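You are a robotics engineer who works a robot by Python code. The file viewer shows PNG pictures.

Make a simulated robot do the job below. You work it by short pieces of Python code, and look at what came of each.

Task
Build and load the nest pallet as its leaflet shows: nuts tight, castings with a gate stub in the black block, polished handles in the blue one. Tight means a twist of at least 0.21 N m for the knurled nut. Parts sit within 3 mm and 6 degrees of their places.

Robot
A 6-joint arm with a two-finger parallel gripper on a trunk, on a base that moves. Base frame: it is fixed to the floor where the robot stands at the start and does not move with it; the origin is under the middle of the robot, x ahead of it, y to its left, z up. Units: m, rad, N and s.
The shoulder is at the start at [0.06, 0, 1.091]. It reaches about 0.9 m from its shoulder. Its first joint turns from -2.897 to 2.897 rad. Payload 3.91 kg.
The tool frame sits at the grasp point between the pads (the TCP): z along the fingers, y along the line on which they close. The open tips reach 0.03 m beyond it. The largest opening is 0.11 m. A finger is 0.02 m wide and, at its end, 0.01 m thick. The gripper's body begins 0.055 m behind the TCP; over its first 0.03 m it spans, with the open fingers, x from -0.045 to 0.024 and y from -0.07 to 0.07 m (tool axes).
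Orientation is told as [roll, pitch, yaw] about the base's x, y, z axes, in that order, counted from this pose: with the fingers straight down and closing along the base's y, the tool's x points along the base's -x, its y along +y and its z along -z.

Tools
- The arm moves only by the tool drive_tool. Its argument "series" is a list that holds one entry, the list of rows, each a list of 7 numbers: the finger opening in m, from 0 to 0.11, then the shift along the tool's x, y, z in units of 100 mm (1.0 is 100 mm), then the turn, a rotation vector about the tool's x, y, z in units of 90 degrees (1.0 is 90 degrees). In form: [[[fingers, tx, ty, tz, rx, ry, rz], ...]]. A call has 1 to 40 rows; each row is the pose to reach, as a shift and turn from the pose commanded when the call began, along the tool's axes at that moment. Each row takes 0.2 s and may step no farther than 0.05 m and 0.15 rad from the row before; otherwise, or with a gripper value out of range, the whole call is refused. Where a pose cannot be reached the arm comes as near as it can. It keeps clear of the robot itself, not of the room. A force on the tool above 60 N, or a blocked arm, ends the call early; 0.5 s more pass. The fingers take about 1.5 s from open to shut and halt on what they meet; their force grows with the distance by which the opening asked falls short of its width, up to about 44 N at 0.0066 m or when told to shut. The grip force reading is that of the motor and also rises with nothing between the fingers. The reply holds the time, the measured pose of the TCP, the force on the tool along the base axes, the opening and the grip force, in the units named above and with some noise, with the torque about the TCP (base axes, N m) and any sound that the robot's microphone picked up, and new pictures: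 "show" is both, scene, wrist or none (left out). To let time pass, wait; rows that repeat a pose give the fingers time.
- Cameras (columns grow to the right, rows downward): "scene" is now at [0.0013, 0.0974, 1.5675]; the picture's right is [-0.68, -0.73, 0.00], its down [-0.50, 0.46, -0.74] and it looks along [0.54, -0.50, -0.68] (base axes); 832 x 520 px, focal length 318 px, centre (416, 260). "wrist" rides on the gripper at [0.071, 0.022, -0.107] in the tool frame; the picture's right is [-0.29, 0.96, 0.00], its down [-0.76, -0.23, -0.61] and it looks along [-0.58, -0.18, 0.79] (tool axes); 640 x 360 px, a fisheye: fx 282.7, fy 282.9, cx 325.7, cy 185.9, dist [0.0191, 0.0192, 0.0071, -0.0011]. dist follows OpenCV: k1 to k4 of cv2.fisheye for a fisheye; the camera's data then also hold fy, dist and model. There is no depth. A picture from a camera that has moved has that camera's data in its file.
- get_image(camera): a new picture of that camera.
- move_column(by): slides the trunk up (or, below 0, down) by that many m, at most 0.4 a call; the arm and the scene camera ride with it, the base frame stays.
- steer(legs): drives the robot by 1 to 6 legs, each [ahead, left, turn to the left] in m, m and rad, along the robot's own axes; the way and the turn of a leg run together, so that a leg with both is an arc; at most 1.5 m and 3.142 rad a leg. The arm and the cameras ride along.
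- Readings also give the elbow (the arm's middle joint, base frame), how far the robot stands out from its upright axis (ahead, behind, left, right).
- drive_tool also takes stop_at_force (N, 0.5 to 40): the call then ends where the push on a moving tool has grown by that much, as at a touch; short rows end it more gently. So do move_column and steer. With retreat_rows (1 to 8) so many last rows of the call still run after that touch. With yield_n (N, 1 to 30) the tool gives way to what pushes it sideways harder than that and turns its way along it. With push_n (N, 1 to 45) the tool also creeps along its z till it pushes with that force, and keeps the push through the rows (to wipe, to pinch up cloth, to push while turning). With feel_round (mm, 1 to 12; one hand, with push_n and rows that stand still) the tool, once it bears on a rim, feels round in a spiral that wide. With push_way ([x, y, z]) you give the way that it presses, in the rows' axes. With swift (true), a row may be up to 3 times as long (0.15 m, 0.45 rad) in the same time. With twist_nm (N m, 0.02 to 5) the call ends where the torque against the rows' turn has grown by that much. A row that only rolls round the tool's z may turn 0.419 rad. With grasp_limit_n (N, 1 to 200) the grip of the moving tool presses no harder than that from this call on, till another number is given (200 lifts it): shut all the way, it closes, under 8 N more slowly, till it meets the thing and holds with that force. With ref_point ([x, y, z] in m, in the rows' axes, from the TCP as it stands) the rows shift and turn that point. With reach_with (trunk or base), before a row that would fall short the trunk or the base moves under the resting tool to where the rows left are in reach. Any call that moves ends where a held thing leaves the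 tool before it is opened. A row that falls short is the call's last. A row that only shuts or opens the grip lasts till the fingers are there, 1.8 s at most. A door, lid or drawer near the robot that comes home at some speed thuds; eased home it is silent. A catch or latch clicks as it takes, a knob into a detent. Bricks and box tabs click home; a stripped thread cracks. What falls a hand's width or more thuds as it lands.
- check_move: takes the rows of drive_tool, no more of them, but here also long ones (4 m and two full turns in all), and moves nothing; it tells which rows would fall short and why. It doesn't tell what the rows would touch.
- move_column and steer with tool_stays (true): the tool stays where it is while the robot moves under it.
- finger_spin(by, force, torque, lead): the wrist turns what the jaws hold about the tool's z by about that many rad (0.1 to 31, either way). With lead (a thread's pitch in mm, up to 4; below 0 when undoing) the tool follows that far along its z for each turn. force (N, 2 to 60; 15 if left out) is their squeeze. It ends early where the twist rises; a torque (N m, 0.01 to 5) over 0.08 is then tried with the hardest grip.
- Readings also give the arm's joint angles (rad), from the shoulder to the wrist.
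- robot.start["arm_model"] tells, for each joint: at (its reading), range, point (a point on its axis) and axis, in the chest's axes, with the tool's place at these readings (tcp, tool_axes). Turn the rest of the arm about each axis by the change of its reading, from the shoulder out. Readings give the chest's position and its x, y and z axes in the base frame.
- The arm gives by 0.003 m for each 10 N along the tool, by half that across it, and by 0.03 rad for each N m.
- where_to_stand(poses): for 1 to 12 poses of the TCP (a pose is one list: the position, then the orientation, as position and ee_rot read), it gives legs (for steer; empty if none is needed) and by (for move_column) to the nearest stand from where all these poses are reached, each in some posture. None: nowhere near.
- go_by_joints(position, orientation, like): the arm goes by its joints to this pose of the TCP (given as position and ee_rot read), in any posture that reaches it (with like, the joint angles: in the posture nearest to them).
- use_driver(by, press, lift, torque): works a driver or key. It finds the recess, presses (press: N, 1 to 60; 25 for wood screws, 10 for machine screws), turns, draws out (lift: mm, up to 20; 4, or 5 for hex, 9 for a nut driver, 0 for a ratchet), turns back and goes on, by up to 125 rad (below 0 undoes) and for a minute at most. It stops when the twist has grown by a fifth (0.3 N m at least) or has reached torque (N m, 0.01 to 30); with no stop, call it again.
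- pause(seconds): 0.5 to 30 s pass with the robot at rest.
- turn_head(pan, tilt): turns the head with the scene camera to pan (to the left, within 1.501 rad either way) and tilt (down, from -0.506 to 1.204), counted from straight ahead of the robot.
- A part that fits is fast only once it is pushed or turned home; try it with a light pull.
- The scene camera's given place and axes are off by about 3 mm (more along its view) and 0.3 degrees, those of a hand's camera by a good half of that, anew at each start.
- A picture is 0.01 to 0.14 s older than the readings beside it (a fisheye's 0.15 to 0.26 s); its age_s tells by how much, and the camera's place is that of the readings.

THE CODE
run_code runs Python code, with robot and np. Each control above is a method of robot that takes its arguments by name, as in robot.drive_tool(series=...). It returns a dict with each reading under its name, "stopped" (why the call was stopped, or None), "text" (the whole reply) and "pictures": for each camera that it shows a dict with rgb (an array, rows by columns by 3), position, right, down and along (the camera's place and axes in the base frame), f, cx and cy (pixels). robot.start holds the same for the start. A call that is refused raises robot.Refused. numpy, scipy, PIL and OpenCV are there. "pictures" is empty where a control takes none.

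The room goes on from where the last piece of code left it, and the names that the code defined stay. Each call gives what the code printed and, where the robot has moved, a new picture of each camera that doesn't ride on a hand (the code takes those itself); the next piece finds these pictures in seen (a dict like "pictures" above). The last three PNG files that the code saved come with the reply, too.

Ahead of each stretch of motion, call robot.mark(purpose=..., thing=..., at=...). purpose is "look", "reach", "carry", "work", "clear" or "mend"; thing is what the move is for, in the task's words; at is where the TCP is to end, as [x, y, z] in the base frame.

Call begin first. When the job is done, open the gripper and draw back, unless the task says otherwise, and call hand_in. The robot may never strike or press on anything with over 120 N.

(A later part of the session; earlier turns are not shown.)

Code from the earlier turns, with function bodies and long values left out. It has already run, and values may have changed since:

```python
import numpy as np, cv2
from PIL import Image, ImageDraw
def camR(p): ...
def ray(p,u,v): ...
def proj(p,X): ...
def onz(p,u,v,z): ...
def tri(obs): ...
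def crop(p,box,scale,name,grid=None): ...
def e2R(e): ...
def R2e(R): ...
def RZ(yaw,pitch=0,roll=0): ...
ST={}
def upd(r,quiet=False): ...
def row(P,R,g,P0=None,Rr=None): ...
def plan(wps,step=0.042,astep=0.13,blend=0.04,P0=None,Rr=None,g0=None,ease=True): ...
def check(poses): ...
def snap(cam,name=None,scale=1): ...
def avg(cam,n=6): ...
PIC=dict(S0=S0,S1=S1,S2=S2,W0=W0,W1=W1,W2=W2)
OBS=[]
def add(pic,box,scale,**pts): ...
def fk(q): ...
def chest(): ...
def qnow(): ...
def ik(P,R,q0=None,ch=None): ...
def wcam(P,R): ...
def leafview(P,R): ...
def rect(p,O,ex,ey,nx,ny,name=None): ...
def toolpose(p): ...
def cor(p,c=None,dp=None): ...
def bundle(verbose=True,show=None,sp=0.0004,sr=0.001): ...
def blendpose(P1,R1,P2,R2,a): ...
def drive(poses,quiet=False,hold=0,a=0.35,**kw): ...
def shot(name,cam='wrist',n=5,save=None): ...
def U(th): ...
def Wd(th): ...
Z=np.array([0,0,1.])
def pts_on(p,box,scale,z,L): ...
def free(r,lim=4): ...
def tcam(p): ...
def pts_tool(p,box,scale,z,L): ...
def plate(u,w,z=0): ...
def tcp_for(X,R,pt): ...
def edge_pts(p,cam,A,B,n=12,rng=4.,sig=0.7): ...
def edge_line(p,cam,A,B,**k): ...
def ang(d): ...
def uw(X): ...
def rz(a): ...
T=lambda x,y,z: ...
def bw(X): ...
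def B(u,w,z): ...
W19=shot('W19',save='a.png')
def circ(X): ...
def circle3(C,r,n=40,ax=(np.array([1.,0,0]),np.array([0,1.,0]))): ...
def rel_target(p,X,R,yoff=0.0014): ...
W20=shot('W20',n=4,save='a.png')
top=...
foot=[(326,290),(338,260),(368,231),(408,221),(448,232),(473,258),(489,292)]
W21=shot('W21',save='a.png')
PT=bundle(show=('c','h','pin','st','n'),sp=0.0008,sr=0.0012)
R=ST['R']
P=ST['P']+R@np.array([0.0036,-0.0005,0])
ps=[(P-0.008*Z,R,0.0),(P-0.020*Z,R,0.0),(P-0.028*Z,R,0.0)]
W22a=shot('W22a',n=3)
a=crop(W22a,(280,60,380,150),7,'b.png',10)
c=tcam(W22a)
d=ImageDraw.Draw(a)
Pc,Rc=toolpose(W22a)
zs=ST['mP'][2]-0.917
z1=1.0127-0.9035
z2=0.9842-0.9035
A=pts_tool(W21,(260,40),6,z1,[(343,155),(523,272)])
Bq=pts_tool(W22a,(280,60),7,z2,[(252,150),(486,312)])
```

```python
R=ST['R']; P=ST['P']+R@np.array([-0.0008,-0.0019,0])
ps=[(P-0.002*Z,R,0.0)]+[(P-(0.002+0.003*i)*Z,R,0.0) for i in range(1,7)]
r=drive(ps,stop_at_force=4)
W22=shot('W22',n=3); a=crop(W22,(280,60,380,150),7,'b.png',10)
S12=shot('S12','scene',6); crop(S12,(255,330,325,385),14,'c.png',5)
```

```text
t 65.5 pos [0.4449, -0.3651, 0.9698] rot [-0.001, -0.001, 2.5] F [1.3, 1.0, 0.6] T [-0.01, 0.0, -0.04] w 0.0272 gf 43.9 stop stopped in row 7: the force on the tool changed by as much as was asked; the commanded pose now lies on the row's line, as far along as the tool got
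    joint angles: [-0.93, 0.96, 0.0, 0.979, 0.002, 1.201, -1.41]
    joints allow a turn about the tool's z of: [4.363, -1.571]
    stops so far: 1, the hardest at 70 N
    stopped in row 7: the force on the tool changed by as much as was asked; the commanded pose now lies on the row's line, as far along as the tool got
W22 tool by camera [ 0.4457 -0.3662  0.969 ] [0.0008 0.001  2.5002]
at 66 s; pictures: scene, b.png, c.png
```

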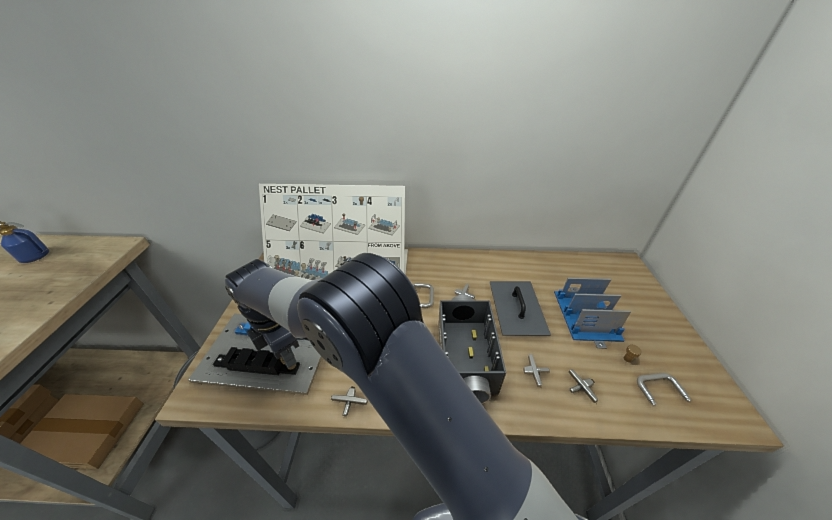

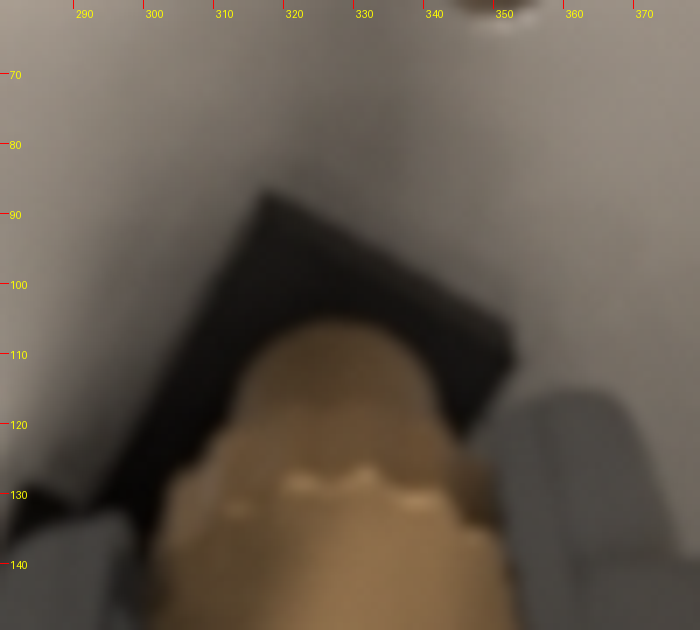

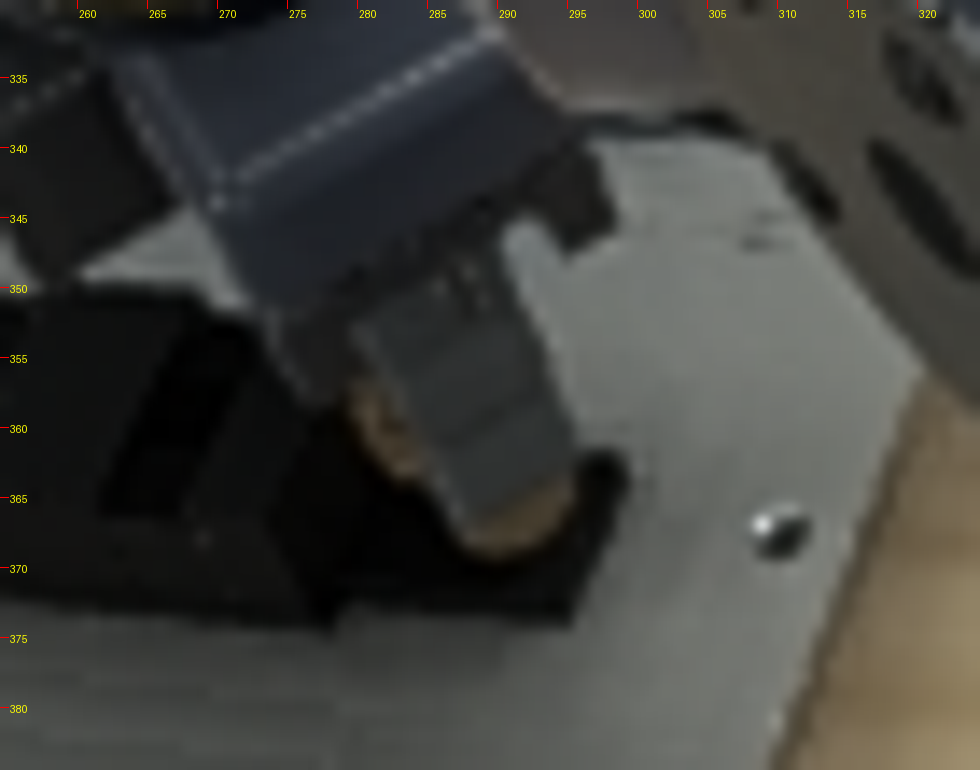

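```python
robot.mark(purpose='work',thing='knurled nut',at=[0.444,-0.366,0.963])
def roll_rows(total,g,step=0.39):
    n=int(np.ceil(abs(total)/step)); return [[g,0,0,0,0,0,float(total*(i+1)/n/(np.pi/2))] for i in range(n)]
try:
    r=robot.drive_tool(series=[roll_rows(3.9,0.0)],push_n=4,twist_nm=0.25,ref_point=[-0.0007,0,0])
except robot.Refused as e:
    print('refused',e); r=None
if r: upd(r)
W23=shot('W23',n=3,save='a.png'); a=crop(W23,(260,60,400,200),6,'b.png',10)
```

```text
t 68.2 pos [0.4437, -0.3657, 0.9687] rot [0.0, -0.002, -1.398] F [2.7, -2.0, 3.2] T [0.07, -0.02, 0.03] w 0.0272 gf 43.9 stop None
    joint angles: [-0.932, 0.963, 0.0, 0.976, -0.002, 1.203, 2.492]
    joints allow a turn about the tool's z of: [0.524, -5.411]
    stops so far: 1, the hardest at 70 N
W23 tool by camera [ 0.4436 -0.3641  0.9687] [ 0.0015 -0.001  -1.3992]
at 68 s; pictures: scene, a.png, b.png
```

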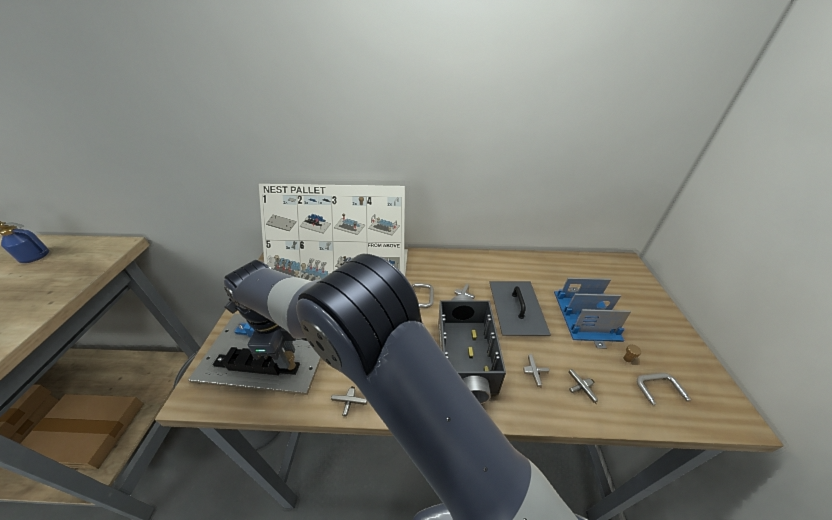

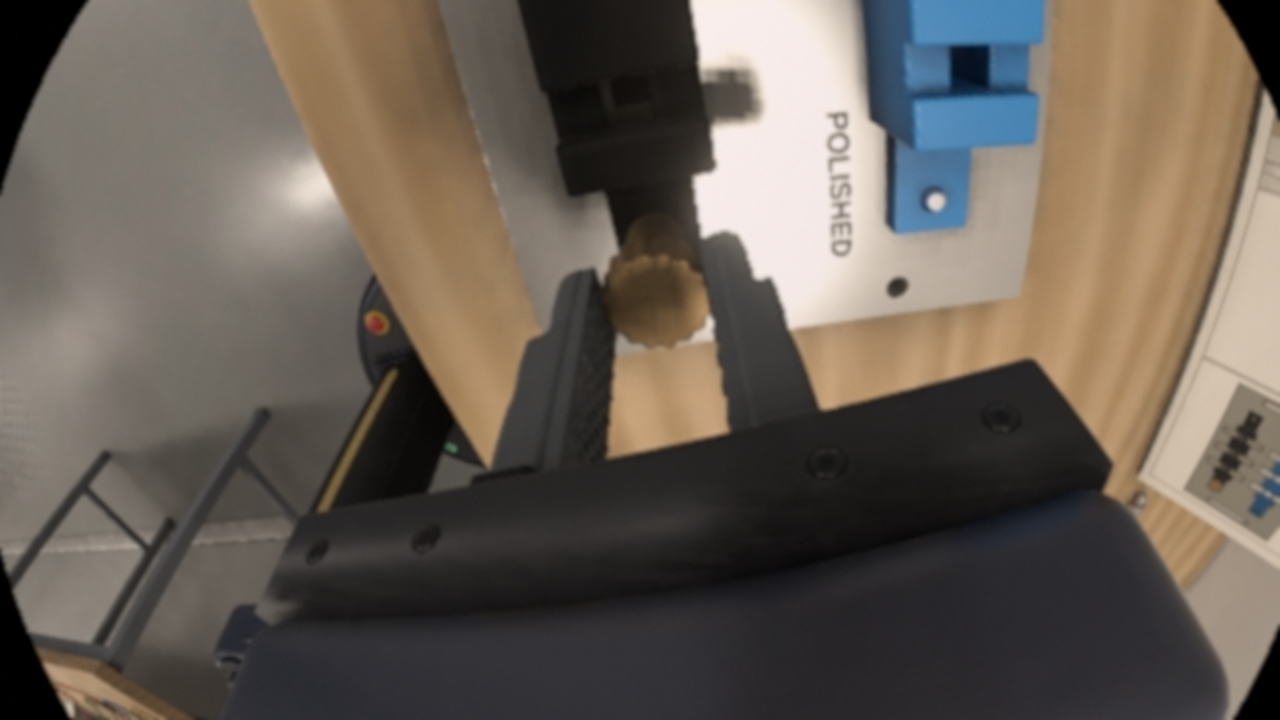

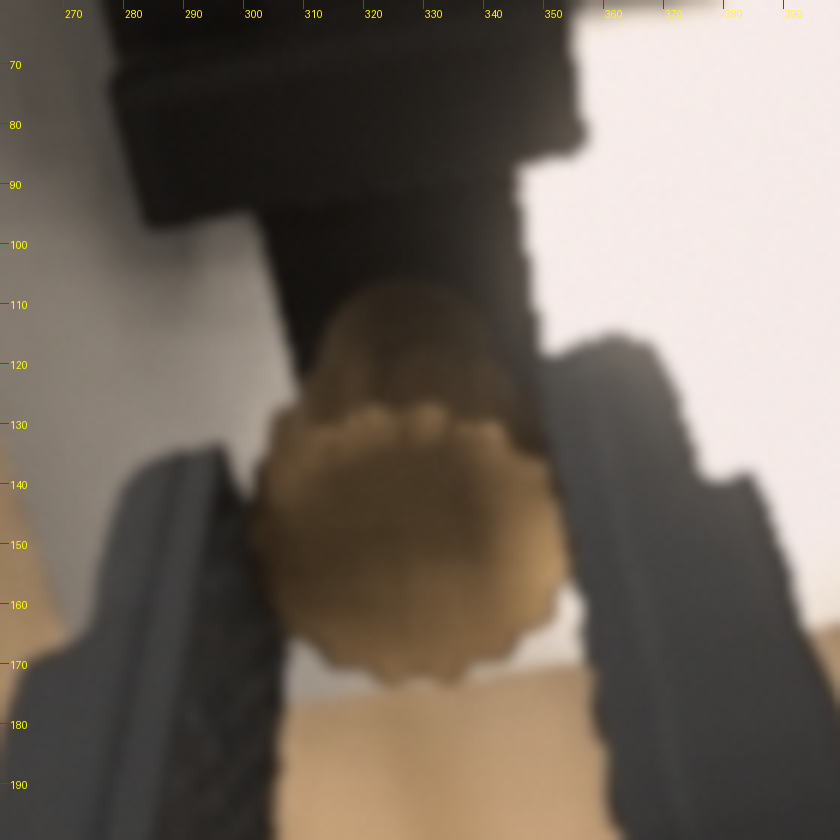

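```python
R=ST['R']; P=ST['P']; P2=P+np.array([0.0005,-0.001,0.0025])
r=drive([(P+0.001*Z,R,0.036)]+[(P2,R,0.036)],quiet=True)
r=upd(robot.drive_tool(series=[roll_rows(-3.1,0.036)])); ST['g']=0.036
W24=shot('W24',n=3,save='a.png'); a=crop(W24,(260,60,400,200),6,'b.png',10)
```

```text
t 70.9 pos [0.443, -0.3657, 0.9675] rot [0.003, 0.005, 1.706] F [0.1, 0.3, 1.0] T [0.02, 0.03, -0.02] w 0.0364 gf 0.1 stop None
    joint angles: [-0.93, 0.962, 0.0, 0.974, 0.002, 1.21, -0.614]
    joints allow a turn about the tool's z of: [3.491, -2.269]
    stops so far: 1, the hardest at 70 N
W24 tool by camera [ 0.4437 -0.3652  0.9694] [0.0049 0.0035 1.7053]
at 71 s; pictures: scene, a.png, b.png
```

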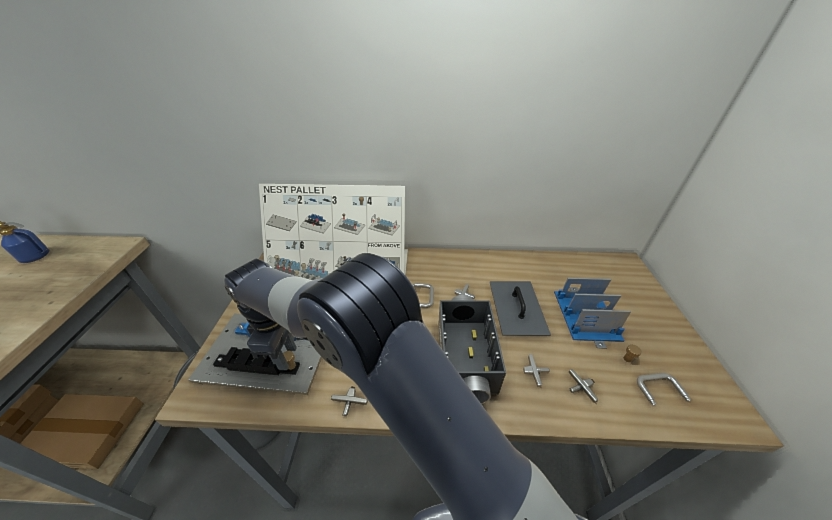

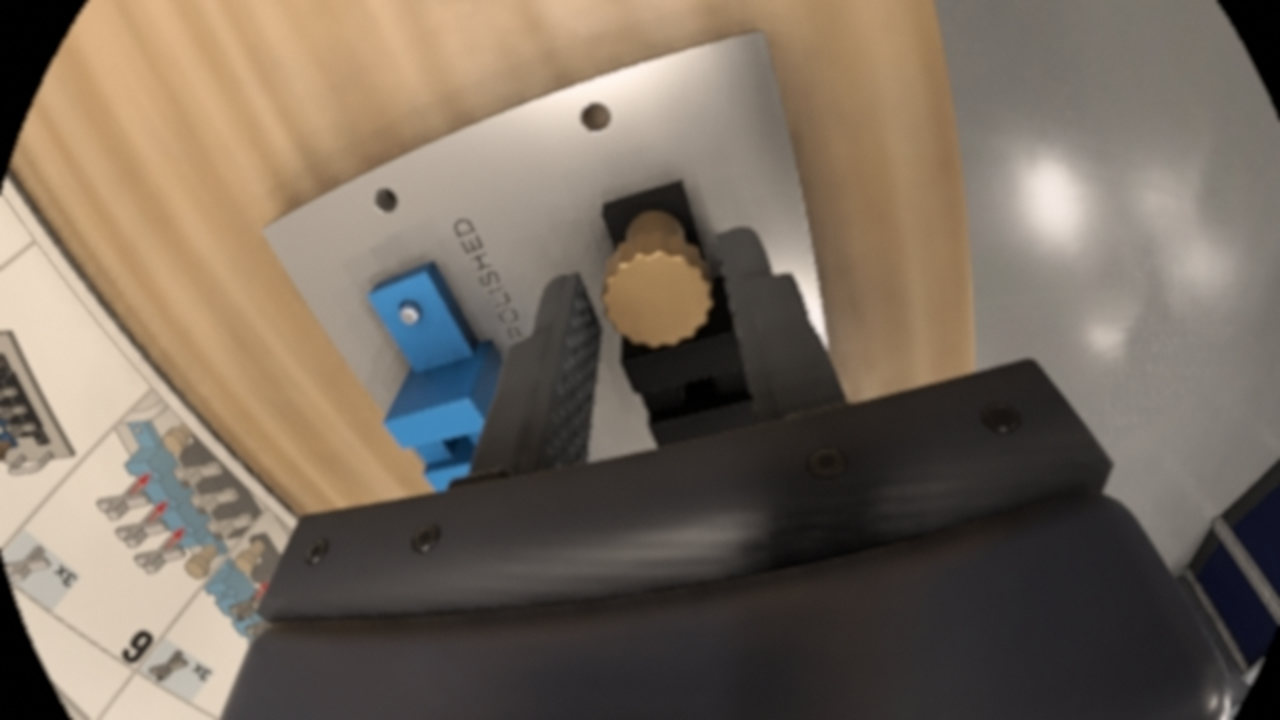

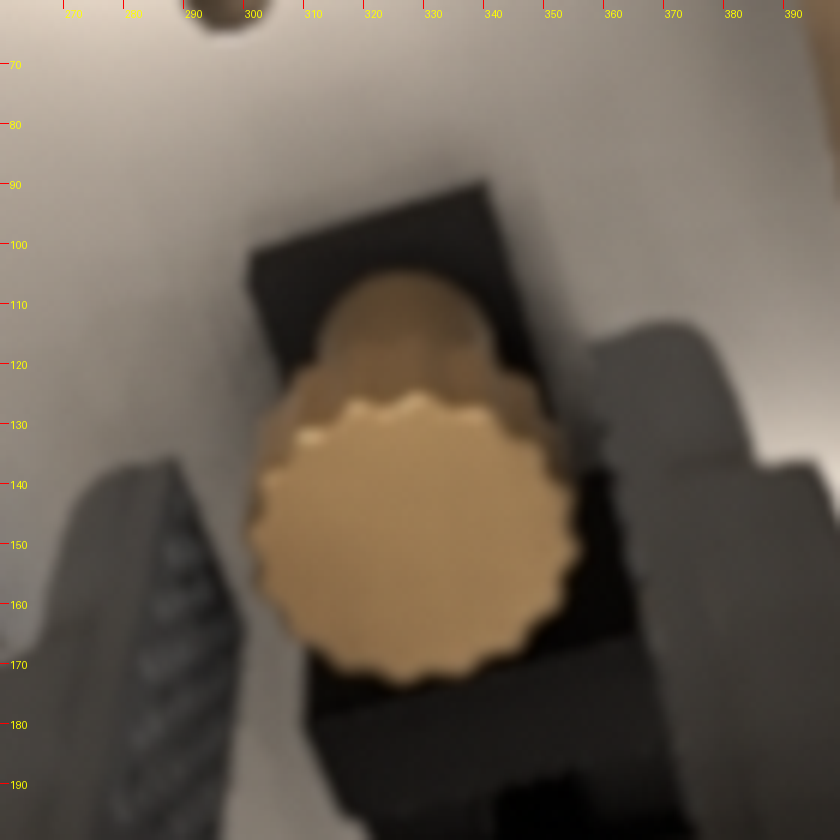

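```python
tips=[(250,530),(262,478),(298,432),(352,401),(418,393),(480,406),(530,440),(574,492),(580,548),(563,603),(522,648),(466,676),(403,684),(340,672),(288,637),(255,585)]
for z in (0.017,0.019): print(z,circ(pts_tool(W24,(260,60),6,z,tips)))
r=upd(robot.finger_spin(by=18,force=15,torque=0.35,lead=1.25))
W25=shot('W25',n=3,save='a.png'); a=crop(W25,(260,60,400,200),6,'b.png',10)
```

```text
0.017 (array([-0.0006,  0.0019]), np.float64(0.0142296638908098))
0.019 (array([-0.0018,  0.0016]), np.float64(0.014458916272962292))
t 132.5 pos [0.4445, -0.3668, 0.9659] rot [-0.004, 0.001, -0.605] F [0.4, 0.4, 0.0] T [0.03, 0.03, 0.0] w 0.0428 gf 0.0 stop None
    mean force: [0.07, -0.02, 0.06]
    joint angles: [-0.93, 0.965, 0.0, 0.977, 0.003, 1.199, 1.696]
    stops so far: 1, the hardest at 70 N
    fingers rolled: 17.994
    strokes: 7
W25 tool by camera [ 0.4433 -0.3662  0.9676] [-0.0033  0.0026 -0.6052]
at 133 s; pictures: scene, a.png, b.png
```

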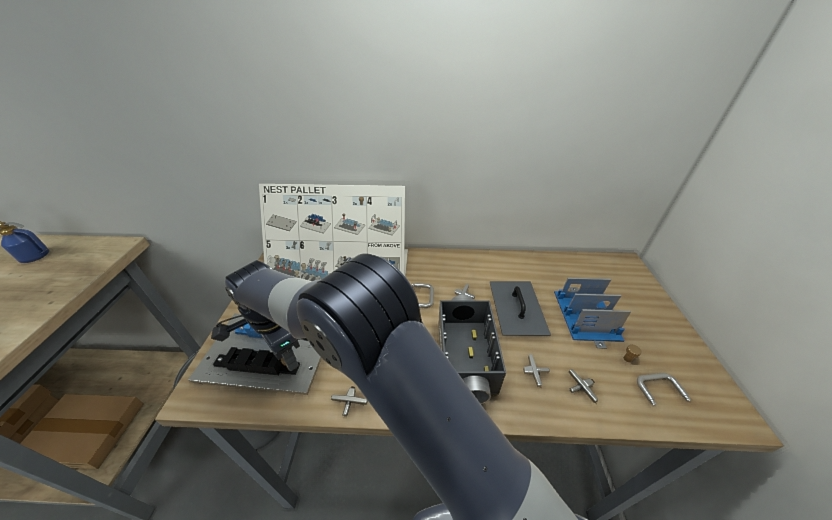

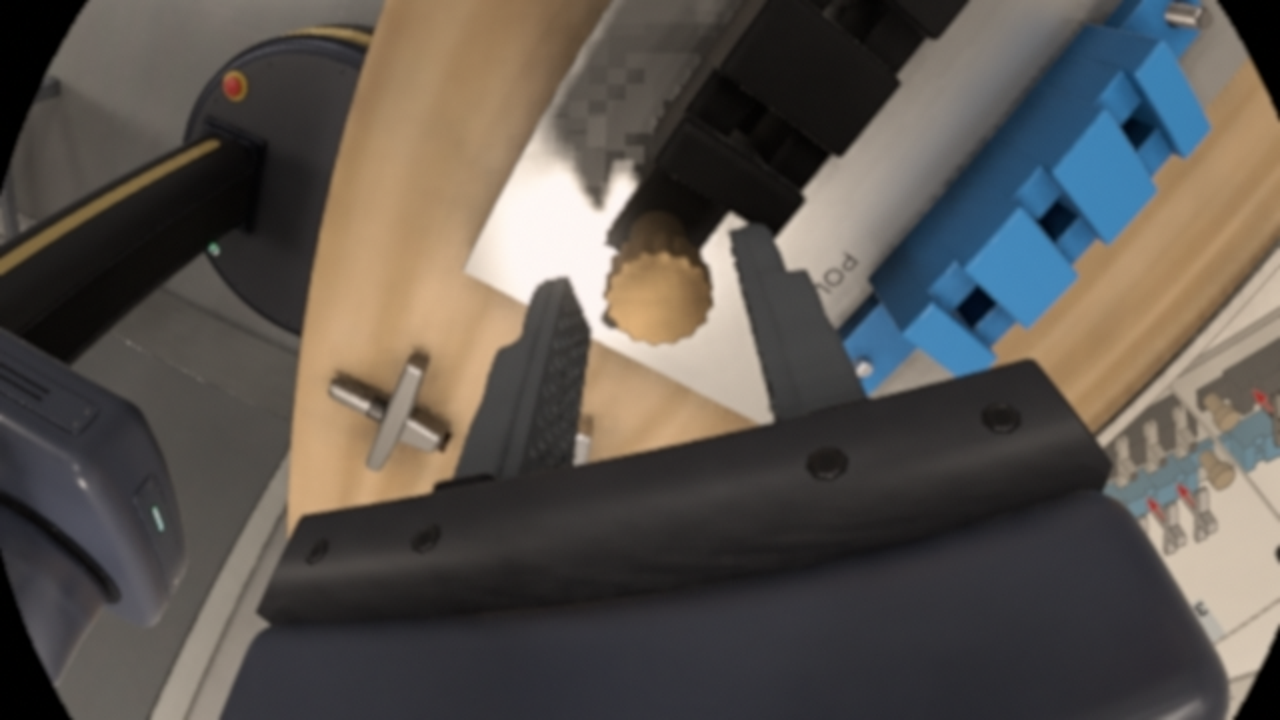

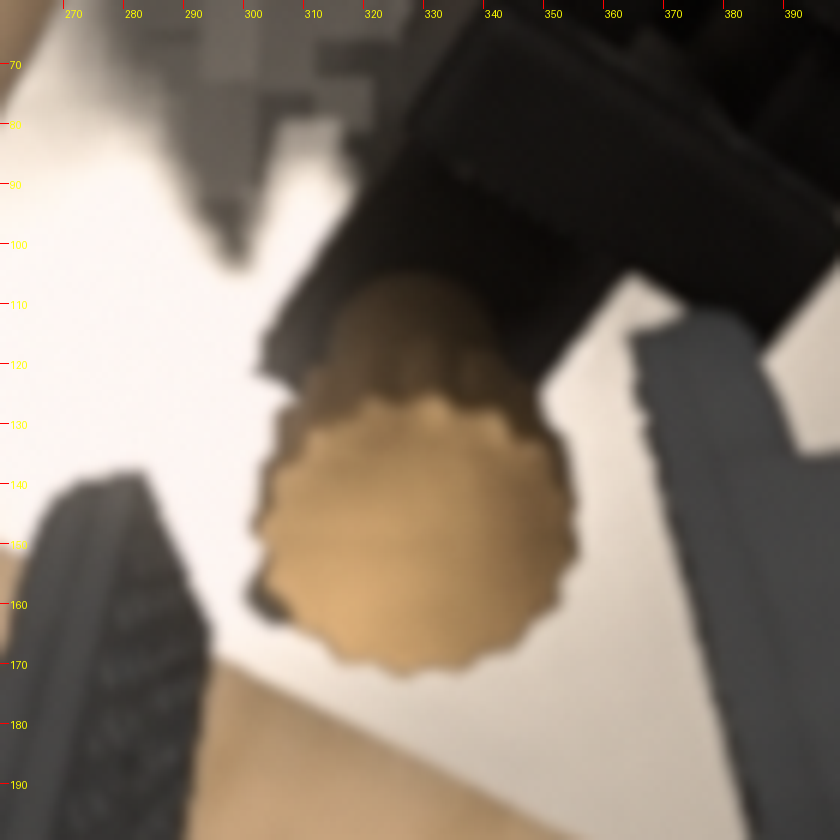

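```python
r=upd(robot.finger_spin(by=20,force=15,torque=0.35,lead=1.25))
W26=shot('W26',n=3,save='a.png'); a=crop(W26,(260,60,400,200),6,'b.png',10)
```

```text
t 173.7 pos [0.4449, -0.3655, 0.9651] rot [0.005, 0.01, 1.478] F [0.2, -0.5, -0.3] T [-0.02, -0.01, -0.01] w 0.043 gf 0.1 stop the twist at the wrist rose to the torque asked for
    mean force: [0.07, 0.1, -0.15]
    joint angles: [-0.929, 0.97, 0.0, 0.969, 0.003, 1.21, -0.391]
    stops so far: 1, the hardest at 70 N
    fingers rolled: 4.084
    strokes: 5
    stopped: the twist at the wrist rose to the torque asked for
W26 tool by camera [ 0.4461 -0.3659  0.9663] [0.0072 0.0081 1.4796]
at 174 s; pictures: scene, a.png, b.png
```

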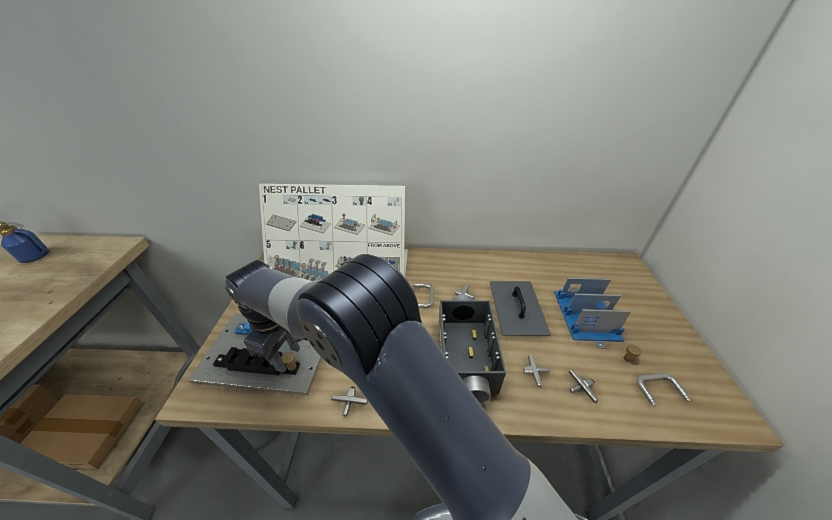

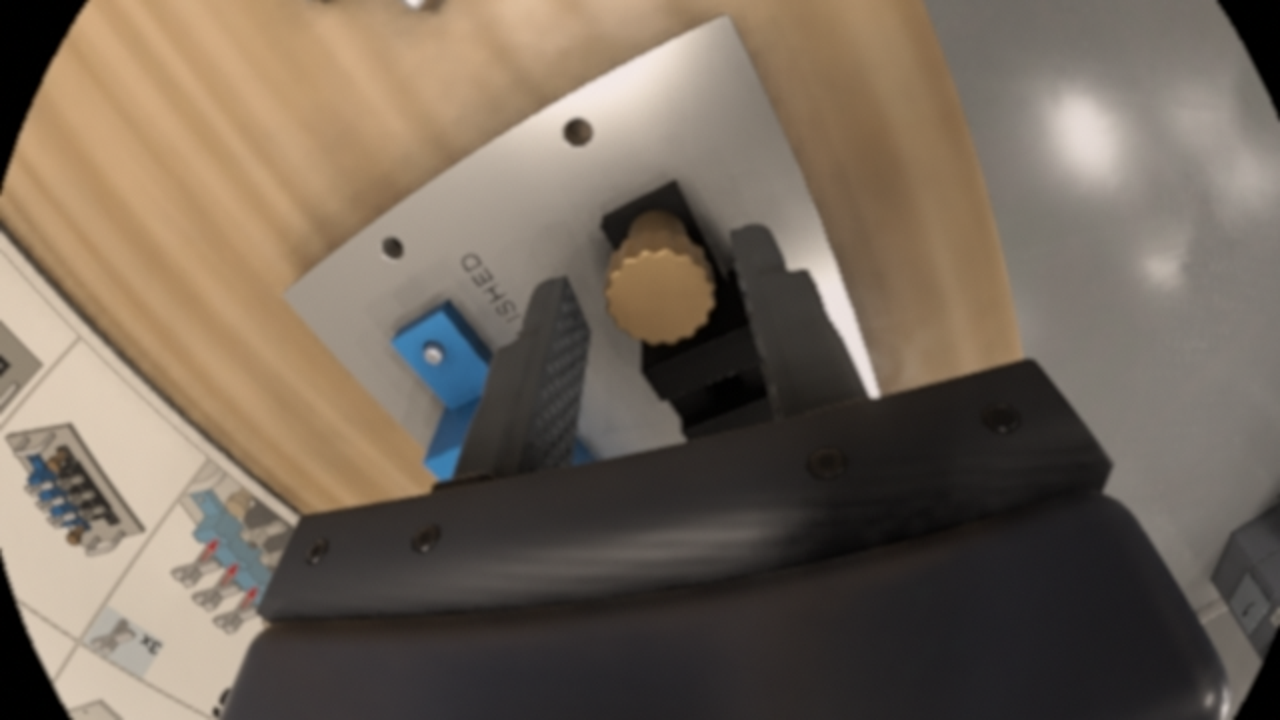

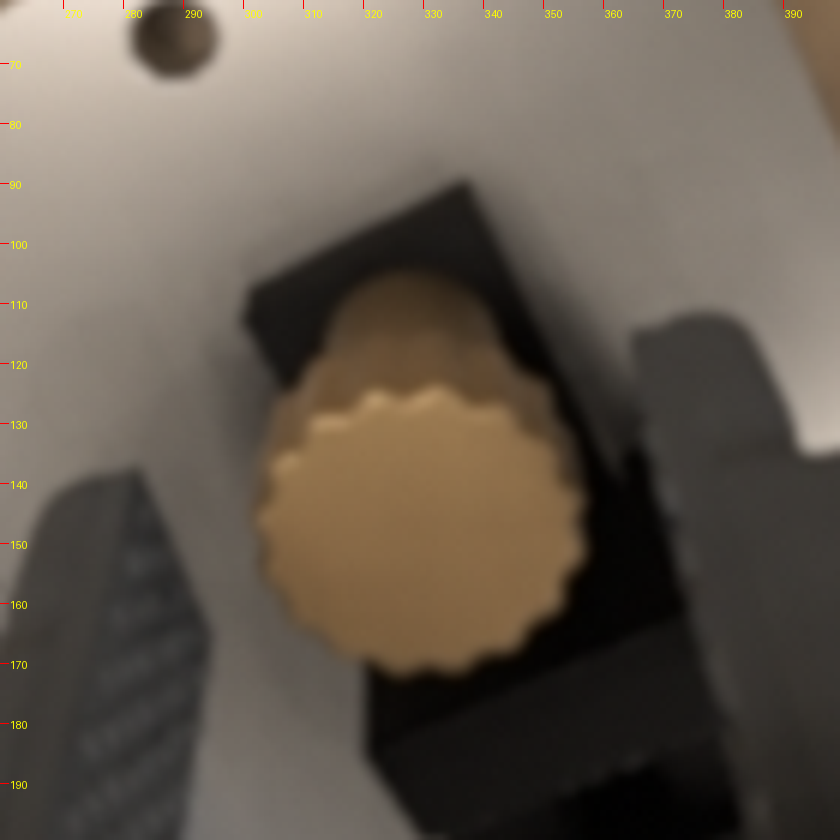

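```python
S13=shot('S13','scene',8)
def top(p,C,size,z,th=0.171,px=6000,grid=True):
    """view from above of the plane z about C; u up, w to the left; 1 cm ticks"""
    n=int(size*px); C=np.r_[np.asarray(C)[:2],z]
    im=Image.fromarray(rect(p,C+size/2*(U(th)+Wd(th)),-size*Wd(th),-size*U(th),n,n))
    if grid:
        d=ImageDraw.Draw(im)
        for k in range(-int(size*50),int(size*50)+1):
            x=n/2-k*0.01*px; d.line([(x,0),(x,6)],fill=(255,0,0)); d.line([(0,x),(6,x)],fill=(255,0,0))
            if k%2==0: d.text((x+2,6),str(k*10),fill=(255,255,0)); d.text((8,x-4),str(k*10),fill=(255,255,0))
    return im
def mosaic(ims,cols,name):
    w=max(i.width for i in ims);h=max(i.height for i in ims); M=Image.new('RGB',(w*cols,h*((len(ims)+cols-1)//cols)))
    for i,im in enumerate(ims): M.paste(im,((i%cols)*w,(i//cols)*h))
    M.save(name)
C=B(0.365,-1.27,0)
mosaic([top(PIC[k],C,0.12,0.887,px=5000) for k in ('W18','W19','S13','W2')],2,'a.png')
C=B(0.63,-0.73,0)
mosaic([top(PIC[k],C,0.12,0.887,px=5000) for k in ('W3','W17','S11','S2')],2,'b.png')
C=B(0.40,-0.58,0)
mosaic([top(PIC[k],C,0.10,0.888,px=5000) for k in ('W3','W12','W13','W1','W2','S11')],3,'c.png')
```

```text
at 174 s; pictures: a.png, b.png, c.png
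```

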